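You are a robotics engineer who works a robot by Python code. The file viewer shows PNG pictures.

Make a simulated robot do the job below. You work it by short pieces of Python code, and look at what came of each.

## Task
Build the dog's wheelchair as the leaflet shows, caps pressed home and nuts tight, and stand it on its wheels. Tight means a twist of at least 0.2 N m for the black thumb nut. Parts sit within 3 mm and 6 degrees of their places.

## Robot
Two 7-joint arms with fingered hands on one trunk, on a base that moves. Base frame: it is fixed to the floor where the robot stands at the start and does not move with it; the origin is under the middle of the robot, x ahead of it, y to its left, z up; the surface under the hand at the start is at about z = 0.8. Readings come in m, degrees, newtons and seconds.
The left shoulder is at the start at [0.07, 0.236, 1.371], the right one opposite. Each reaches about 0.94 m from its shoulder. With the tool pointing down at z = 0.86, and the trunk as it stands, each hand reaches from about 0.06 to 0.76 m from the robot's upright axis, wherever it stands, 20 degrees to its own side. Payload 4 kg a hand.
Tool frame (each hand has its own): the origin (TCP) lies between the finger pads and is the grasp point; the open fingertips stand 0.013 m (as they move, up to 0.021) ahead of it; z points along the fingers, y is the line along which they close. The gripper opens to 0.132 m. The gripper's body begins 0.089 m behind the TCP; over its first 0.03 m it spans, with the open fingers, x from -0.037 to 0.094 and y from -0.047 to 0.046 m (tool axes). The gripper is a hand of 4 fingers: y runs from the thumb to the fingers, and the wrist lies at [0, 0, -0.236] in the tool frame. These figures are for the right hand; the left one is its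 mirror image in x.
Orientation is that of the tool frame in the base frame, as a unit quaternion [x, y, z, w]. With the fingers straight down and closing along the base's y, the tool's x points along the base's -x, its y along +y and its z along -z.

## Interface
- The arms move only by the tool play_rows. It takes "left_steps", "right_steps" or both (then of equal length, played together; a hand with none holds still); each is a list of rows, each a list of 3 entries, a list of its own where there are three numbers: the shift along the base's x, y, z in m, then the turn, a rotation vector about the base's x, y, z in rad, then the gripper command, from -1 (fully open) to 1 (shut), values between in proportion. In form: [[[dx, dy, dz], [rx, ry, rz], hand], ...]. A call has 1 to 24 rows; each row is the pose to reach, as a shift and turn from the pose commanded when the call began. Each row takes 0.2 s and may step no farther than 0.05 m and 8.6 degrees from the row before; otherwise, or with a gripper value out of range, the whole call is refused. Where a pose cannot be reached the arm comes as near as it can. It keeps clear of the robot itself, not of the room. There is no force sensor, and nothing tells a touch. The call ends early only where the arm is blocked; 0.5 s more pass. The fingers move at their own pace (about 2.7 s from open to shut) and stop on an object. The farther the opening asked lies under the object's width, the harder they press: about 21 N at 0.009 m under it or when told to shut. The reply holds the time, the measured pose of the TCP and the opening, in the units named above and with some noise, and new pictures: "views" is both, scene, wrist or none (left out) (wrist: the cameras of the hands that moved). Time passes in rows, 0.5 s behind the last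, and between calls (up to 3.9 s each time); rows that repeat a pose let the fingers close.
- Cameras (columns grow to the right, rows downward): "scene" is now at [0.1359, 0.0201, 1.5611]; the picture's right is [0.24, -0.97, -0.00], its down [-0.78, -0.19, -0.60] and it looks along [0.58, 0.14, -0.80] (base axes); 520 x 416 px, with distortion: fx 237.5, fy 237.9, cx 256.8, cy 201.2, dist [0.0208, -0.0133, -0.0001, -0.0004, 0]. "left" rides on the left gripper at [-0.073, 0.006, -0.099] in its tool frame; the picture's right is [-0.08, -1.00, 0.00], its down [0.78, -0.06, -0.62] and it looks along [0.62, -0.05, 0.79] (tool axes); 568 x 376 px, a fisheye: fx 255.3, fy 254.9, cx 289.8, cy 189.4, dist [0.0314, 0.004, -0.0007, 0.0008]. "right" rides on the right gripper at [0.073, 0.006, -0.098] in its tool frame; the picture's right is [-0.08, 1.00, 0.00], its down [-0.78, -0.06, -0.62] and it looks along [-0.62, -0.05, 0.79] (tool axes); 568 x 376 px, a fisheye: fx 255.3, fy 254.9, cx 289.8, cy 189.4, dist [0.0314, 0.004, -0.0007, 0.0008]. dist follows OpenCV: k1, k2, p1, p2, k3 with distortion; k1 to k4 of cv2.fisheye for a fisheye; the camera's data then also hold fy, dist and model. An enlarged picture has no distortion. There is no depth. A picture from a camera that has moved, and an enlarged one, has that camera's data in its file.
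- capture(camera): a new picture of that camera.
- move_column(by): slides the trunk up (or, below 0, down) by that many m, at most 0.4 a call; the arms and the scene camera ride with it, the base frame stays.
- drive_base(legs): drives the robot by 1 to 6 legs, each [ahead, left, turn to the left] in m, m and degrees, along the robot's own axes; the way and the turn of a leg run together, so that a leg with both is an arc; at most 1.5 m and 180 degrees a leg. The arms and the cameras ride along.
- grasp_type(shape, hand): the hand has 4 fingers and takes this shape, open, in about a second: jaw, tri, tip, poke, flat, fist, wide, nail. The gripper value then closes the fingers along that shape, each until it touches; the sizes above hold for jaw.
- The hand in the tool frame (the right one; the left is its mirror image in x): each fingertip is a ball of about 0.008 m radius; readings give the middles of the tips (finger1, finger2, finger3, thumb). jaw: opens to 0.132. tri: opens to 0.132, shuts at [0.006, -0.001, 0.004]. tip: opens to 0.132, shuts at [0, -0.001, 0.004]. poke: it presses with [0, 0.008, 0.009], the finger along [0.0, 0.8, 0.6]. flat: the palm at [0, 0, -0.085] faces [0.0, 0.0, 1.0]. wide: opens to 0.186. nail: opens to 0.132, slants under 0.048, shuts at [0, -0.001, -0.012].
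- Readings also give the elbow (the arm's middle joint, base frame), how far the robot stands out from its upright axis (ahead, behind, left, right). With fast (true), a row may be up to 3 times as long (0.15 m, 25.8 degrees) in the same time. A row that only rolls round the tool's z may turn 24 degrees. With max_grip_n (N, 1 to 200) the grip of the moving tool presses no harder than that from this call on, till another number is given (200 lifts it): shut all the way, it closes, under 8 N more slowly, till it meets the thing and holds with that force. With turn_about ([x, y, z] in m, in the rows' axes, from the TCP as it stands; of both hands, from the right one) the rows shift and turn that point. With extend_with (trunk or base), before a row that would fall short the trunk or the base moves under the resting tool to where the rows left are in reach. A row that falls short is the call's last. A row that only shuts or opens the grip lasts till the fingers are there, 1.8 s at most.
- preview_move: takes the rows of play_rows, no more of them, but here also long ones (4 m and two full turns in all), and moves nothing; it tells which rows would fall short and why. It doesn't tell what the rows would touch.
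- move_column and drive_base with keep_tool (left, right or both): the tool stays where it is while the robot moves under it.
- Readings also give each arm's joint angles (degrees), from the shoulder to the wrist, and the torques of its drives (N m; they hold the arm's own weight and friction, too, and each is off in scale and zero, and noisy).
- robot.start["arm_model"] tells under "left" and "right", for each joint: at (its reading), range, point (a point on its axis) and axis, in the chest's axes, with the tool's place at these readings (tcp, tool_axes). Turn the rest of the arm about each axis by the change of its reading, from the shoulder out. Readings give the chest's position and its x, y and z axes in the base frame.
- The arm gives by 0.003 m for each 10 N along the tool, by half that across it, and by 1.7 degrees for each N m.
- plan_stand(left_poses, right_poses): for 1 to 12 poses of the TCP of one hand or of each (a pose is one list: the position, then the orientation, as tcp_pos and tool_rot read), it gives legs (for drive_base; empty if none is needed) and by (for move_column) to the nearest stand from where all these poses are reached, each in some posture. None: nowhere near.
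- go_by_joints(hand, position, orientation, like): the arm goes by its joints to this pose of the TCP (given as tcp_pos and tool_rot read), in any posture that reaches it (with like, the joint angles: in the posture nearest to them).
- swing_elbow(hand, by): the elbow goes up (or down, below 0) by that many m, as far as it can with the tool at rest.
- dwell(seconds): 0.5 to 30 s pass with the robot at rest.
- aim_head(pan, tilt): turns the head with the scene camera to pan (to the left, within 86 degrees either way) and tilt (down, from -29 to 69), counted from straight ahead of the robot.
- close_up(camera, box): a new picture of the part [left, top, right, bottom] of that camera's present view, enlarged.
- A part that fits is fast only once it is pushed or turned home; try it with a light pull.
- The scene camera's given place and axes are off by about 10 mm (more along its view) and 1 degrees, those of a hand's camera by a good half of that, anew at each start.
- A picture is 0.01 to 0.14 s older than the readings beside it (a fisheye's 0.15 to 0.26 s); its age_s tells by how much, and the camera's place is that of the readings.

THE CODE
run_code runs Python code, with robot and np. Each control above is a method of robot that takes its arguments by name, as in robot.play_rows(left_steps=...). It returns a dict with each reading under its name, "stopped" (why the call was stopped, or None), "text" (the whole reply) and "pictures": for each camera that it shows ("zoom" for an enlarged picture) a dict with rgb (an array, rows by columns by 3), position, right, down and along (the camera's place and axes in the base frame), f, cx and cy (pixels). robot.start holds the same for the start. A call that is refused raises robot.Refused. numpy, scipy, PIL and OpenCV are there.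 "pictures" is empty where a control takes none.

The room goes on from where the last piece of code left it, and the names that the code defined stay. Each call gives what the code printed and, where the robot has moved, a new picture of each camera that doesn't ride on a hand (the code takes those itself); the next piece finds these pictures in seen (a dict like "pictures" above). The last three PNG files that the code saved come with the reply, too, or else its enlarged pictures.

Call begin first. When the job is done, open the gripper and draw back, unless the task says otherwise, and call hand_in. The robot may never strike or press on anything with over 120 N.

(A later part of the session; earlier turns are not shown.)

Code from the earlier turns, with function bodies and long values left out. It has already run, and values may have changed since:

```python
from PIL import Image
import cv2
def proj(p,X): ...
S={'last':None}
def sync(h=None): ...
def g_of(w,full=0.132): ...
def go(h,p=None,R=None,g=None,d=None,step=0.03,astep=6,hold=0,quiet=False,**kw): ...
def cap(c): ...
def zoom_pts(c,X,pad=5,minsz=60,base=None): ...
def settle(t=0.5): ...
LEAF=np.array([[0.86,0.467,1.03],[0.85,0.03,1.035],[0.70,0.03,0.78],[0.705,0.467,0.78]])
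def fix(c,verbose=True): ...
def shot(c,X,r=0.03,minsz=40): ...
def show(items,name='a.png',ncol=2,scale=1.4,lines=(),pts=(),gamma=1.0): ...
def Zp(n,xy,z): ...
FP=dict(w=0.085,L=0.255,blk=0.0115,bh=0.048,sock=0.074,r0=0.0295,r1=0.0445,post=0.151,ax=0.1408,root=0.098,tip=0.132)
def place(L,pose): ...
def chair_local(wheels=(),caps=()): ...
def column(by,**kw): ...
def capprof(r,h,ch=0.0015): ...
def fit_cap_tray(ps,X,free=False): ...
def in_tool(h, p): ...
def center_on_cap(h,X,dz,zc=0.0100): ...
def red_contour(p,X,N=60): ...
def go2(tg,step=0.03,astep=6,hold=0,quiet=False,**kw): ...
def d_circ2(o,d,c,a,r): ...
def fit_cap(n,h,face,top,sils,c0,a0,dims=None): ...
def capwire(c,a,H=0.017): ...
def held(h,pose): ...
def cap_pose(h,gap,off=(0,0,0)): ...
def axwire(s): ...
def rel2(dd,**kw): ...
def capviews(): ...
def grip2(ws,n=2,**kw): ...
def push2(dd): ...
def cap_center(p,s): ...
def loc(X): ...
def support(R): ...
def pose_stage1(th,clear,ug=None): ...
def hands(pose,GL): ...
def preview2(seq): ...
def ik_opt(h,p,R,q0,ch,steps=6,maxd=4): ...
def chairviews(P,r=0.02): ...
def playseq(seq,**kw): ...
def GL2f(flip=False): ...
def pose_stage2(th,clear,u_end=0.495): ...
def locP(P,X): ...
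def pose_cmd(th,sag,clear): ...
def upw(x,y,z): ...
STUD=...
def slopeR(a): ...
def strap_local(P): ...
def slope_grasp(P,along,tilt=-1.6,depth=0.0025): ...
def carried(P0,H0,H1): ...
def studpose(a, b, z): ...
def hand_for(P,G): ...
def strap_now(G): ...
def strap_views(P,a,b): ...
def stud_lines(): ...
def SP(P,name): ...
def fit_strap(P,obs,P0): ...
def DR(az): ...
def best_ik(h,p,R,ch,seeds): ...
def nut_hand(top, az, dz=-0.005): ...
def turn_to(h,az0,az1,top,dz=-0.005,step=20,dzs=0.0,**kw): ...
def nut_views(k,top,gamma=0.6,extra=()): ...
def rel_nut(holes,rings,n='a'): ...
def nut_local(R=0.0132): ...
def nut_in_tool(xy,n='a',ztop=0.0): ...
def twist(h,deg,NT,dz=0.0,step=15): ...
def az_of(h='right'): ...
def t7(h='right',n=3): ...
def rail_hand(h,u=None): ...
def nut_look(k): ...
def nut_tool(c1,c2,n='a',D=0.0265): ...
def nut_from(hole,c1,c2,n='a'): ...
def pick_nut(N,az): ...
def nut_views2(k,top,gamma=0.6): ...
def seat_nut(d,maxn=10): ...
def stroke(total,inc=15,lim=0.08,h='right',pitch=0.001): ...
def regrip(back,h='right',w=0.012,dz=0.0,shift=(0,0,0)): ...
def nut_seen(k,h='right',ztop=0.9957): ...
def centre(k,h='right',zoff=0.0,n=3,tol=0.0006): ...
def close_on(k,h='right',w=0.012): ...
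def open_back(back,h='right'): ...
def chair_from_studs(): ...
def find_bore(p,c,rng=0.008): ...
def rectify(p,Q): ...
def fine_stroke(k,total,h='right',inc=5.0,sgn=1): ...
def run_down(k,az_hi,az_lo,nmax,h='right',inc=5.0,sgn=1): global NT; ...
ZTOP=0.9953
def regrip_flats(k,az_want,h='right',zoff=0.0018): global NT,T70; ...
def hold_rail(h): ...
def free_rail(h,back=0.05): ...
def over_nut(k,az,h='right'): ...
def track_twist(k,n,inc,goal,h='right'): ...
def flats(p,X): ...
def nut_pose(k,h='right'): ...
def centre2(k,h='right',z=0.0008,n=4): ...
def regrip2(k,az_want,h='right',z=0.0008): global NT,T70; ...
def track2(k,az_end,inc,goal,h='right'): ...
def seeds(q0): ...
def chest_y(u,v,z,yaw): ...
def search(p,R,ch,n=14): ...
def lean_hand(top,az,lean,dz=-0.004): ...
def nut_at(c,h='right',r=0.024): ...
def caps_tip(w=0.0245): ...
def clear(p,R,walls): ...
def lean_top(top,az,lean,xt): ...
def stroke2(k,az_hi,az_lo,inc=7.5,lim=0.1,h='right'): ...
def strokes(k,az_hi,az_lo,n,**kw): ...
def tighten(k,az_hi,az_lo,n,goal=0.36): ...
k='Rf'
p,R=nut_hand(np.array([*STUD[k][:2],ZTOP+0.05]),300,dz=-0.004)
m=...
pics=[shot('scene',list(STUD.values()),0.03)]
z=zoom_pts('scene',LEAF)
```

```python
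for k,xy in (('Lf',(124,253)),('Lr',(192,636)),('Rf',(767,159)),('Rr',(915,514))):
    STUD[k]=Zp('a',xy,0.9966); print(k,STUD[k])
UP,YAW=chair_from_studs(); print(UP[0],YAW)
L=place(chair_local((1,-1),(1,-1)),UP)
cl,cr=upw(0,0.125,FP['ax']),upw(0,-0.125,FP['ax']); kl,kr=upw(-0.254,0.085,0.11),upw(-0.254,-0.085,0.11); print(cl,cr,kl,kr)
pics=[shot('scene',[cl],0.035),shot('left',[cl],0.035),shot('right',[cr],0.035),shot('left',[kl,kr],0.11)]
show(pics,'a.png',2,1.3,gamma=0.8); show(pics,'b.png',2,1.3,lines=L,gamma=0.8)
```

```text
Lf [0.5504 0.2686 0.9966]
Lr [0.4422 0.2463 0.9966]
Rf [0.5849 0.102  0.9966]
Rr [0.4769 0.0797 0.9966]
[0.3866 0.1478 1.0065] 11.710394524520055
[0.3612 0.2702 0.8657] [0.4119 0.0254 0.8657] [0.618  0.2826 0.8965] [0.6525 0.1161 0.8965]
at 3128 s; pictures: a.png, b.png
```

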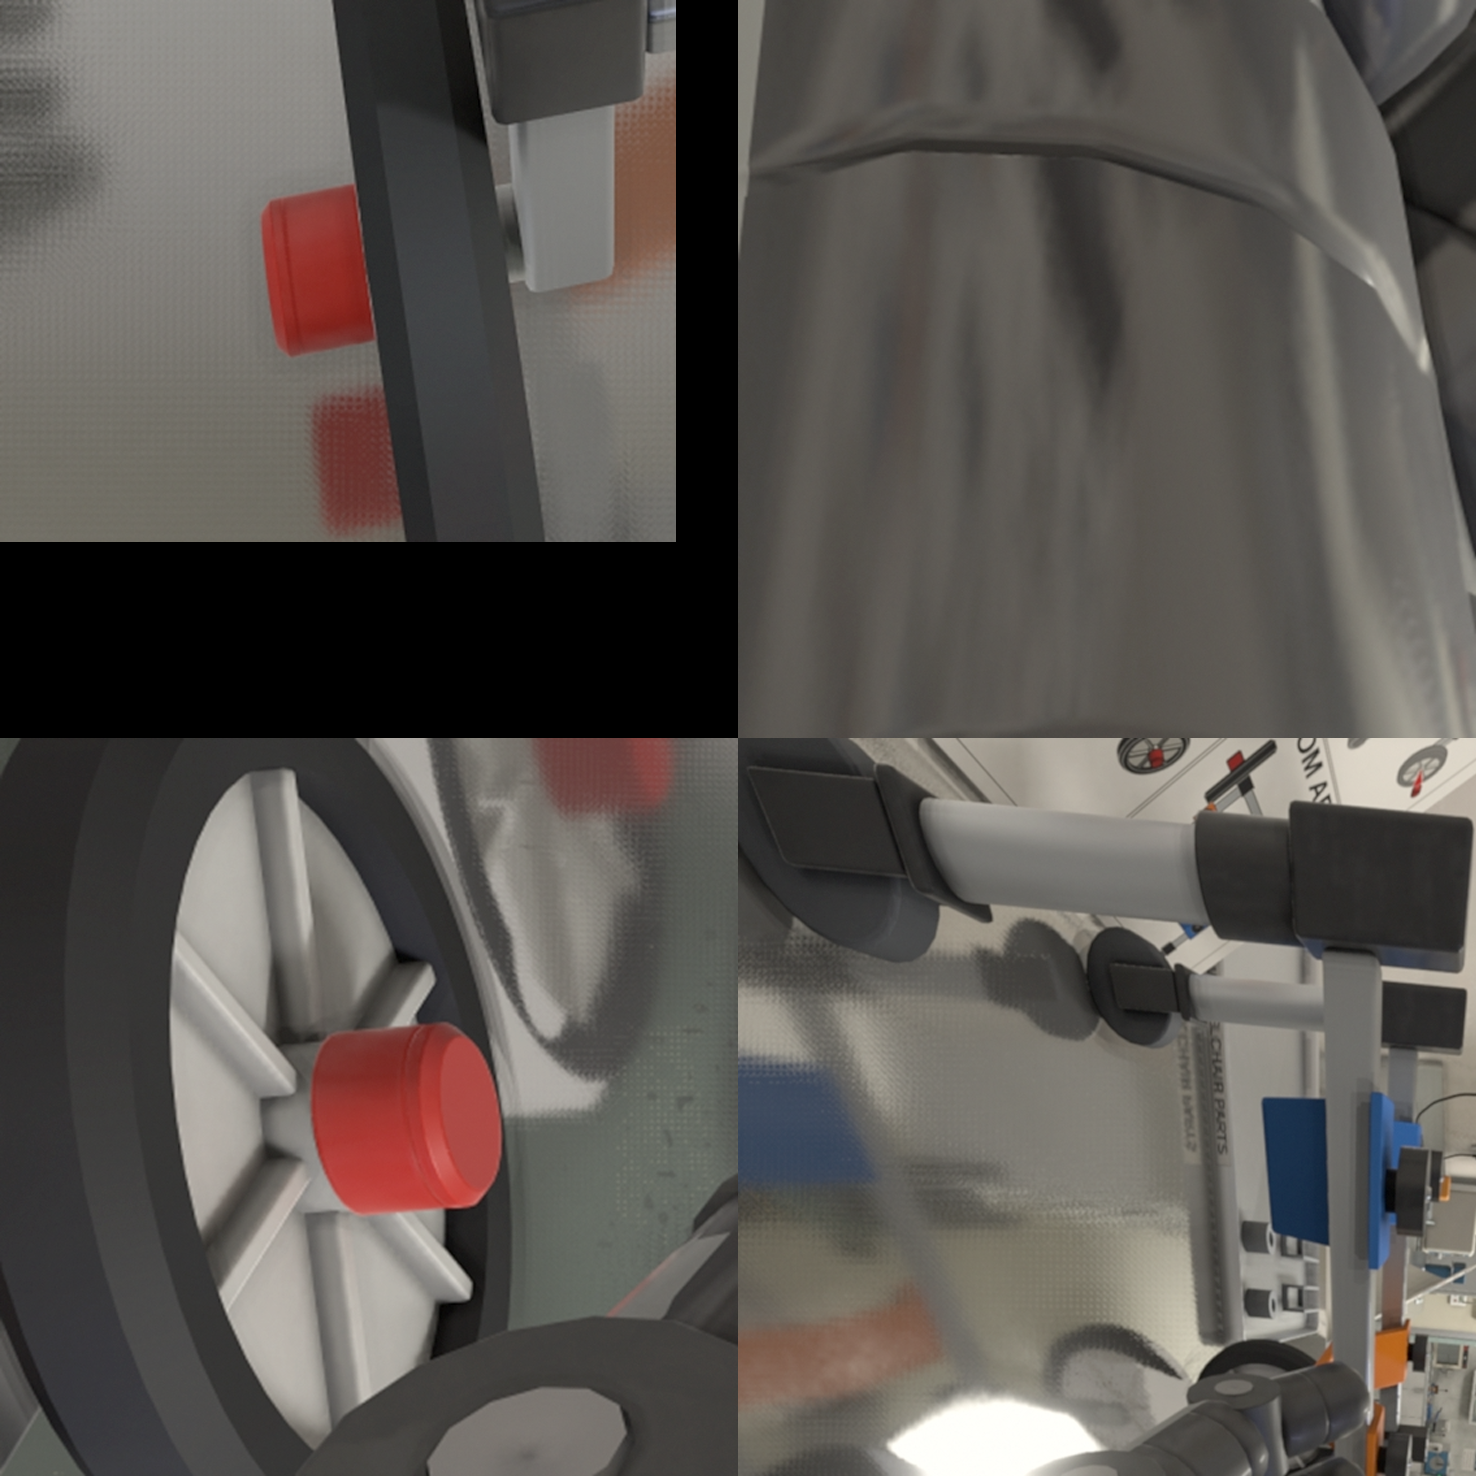

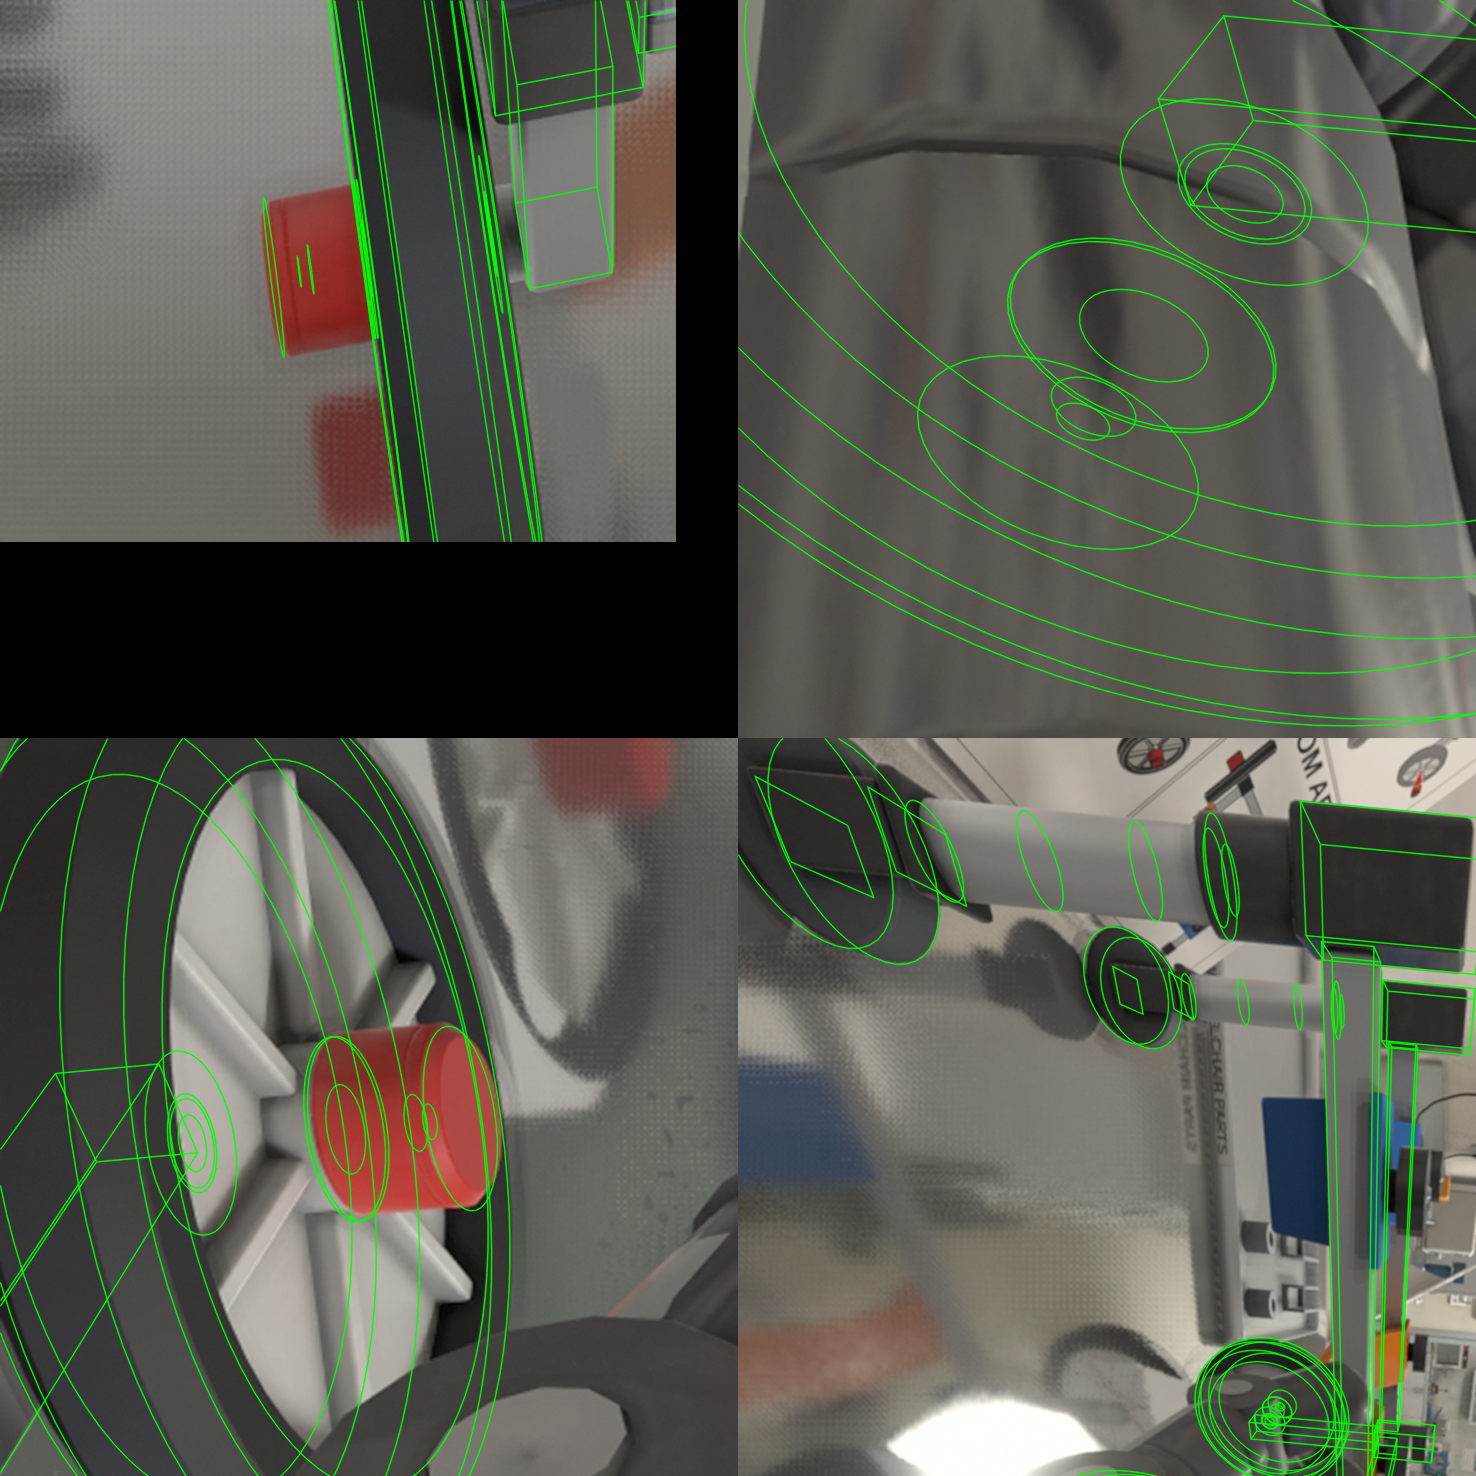

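```python
pl=shot('scene',[upw(0,0.112,FP['ax'])],0.03)
t=upw(-0.02,-0.122,0); t[2]=1.05
go('right',t+[0,0,0.03],DR(270+YAW),g=g_of(0.09),step=0.025,quiet=True); go('right',t,DR(270+YAW),quiet=True); grip2({'right':0.09},n=2); settle()
pr=shot('right',[upw(0,-0.112,FP['ax'])],0.03)
def strip(p,s):
    ys=np.arange(0.07,0.145,0.0001); xs=np.arange(-0.025,0.025,0.0001); Xg,Yg=np.meshgrid(xs,ys,indexing='ij')
    X=UP[0]+UP[1].apply(np.c_[Xg.ravel(),s*Yg.ravel(),np.full(Xg.size,FP['ax'])]); uv=proj(p,X).astype(np.float32).reshape(*Xg.shape,2)
    im=cv2.remap(p['rgb'],uv[...,0],uv[...,1],cv2.INTER_LINEAR); im=(255*(im/255.)**0.7).astype(np.uint8)
    red=(im[...,0].astype(int)-im[...,1]>50)[200:300].mean(0)>0.5; print('cap from',ys[red].min().round(4),'to',ys[red].max().round(4),'cam y',UP[1].inv().apply(p['position']-UP[0])[1].round(3))
    for y in np.arange(0.07,0.145,0.01): cv2.line(im,(int(round((y-0.07)*1e4)),0),(int(round((y-0.07)*1e4)),25),(0,255,0),1)
    return im
Image.fromarray(np.vstack([strip(pl,1),strip(pr,-1)])).save('a.png')
```

```text
cap from 0.1207 to 0.1378 cam y 0.111
cap from 0.1193 to 0.1371 cam y -0.134
at 3132 s; pictures: scene, a.png
```

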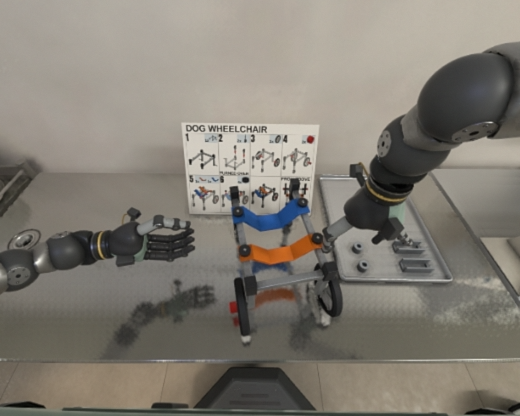

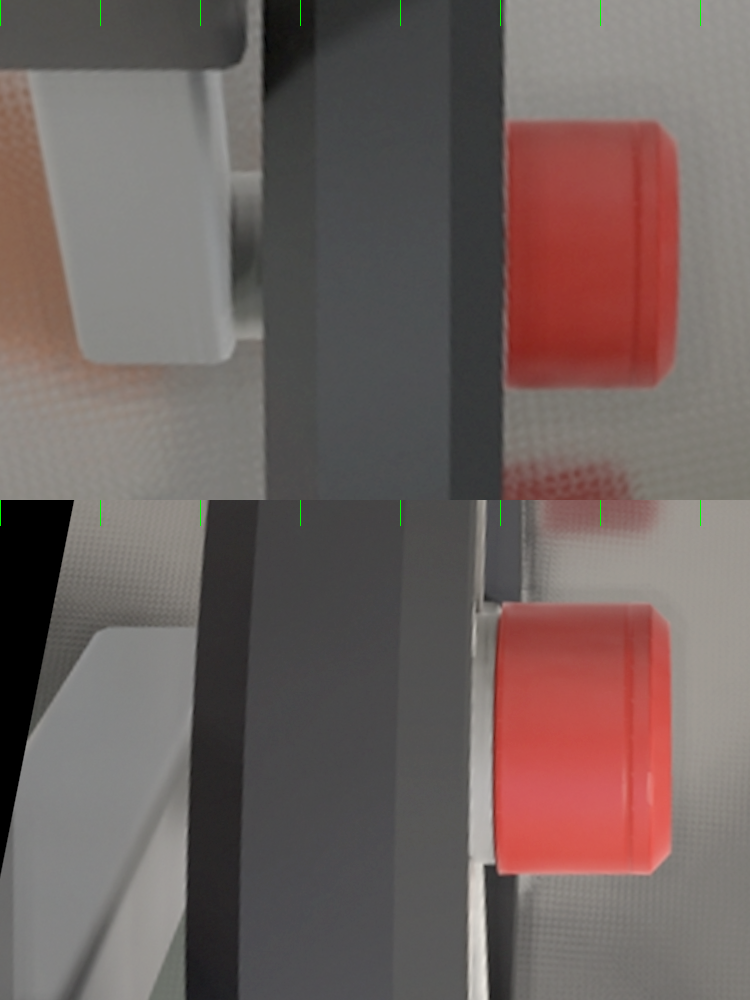

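```python
go('right',d=[0,-0.02,0.08],step=0.025,quiet=True); go('right',[0.45,-0.17,1.15],g=-1.0,step=0.03,hold=2)
go('left',[0.45,0.50,1.12],g=-1.0,step=0.03,hold=2); grip2({'left':0.132,'right':0.132},n=2)
fix('scene'); pa=shot('scene',[upw(0.07,0.14,0.2),upw(0.07,-0.14,0.2),upw(-0.27,0.1,0),upw(-0.27,-0.1,0)],0.02)
settle(10); fix('scene'); pb=shot('scene',[upw(0.07,0.14,0.2),upw(0.07,-0.14,0.2),upw(-0.27,0.1,0),upw(-0.27,-0.1,0)],0.02)
show([pa,pb],'a.png',2,1.6,lines=stud_lines(),gamma=0.85); print(S['last']['left_gripper_width'],S['last']['right_gripper_width'])
Image.fromarray(np.hstack([robot.start['pictures']['scene']['rgb'],cap('scene')['rgb']])).resize((1560,624)).save('b.png')
```

```text
EXTRA: {'right hand out of reach, approached as far as the arm can': 'row 7 (row 7: joint 3, 5 at its end (1 is at the shoulder); short by 0.024 m and 0.0 degrees)'}
STOPPED/SHORT: None ['right']
right t 3135.2 pos [ 0.4474 -0.1484  1.1478] err mm [0. 0. 0.] rot err [0. 0. 0.] w 0.1319 q [164.9, 56.3, -146.3, 121.3, -84.2, 35.4, -143.8]
left t 3137.1 pos [0.4504 0.5011 1.1199] err mm [ 0.4  1.1 -0.1] rot err [0.  0.2 0. ] w 0.1323 q [78.8, 102.9, -100.3, 118.8, -0.7, 60.5, -111.9]
no fix scene
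no fix scene
0.1323 0.1319
at 3148 s; pictures: scene, a.png, b.png
```

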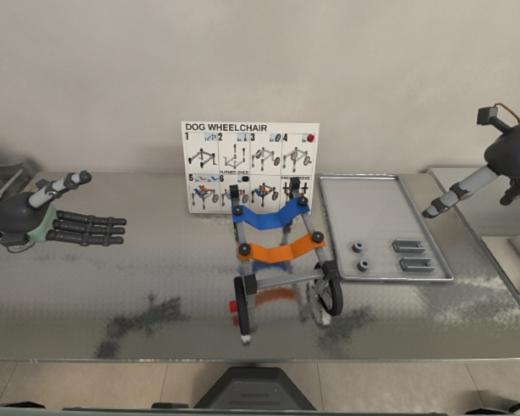

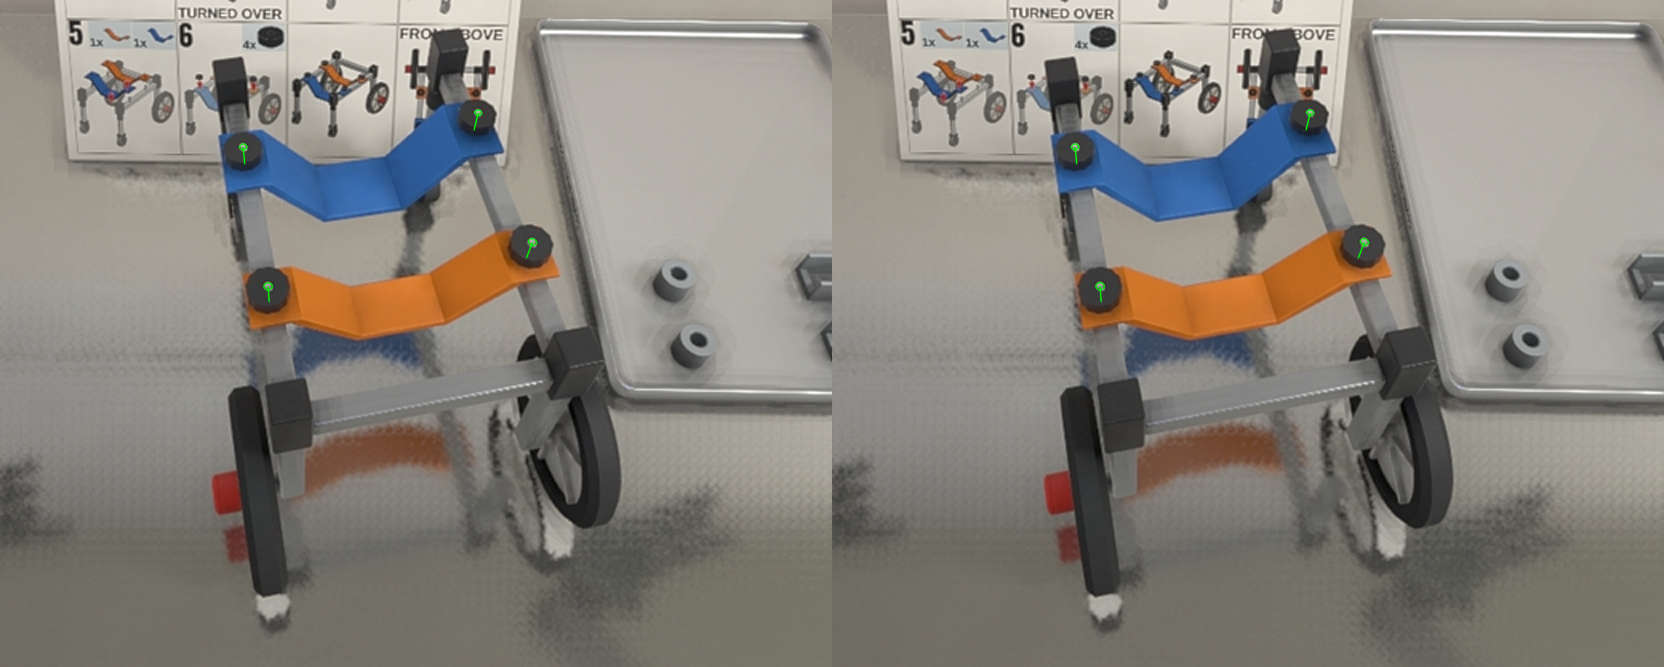

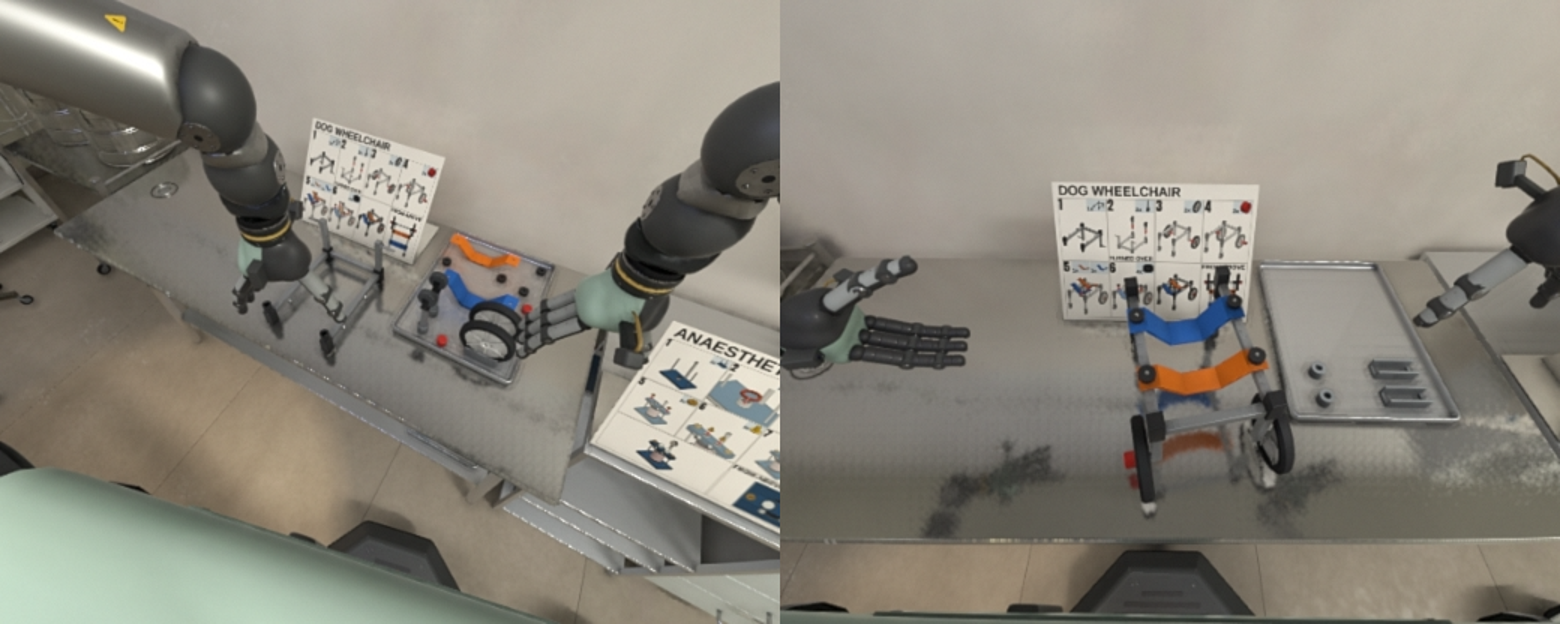

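Request:
hand_in()

```text
Handed in.
```

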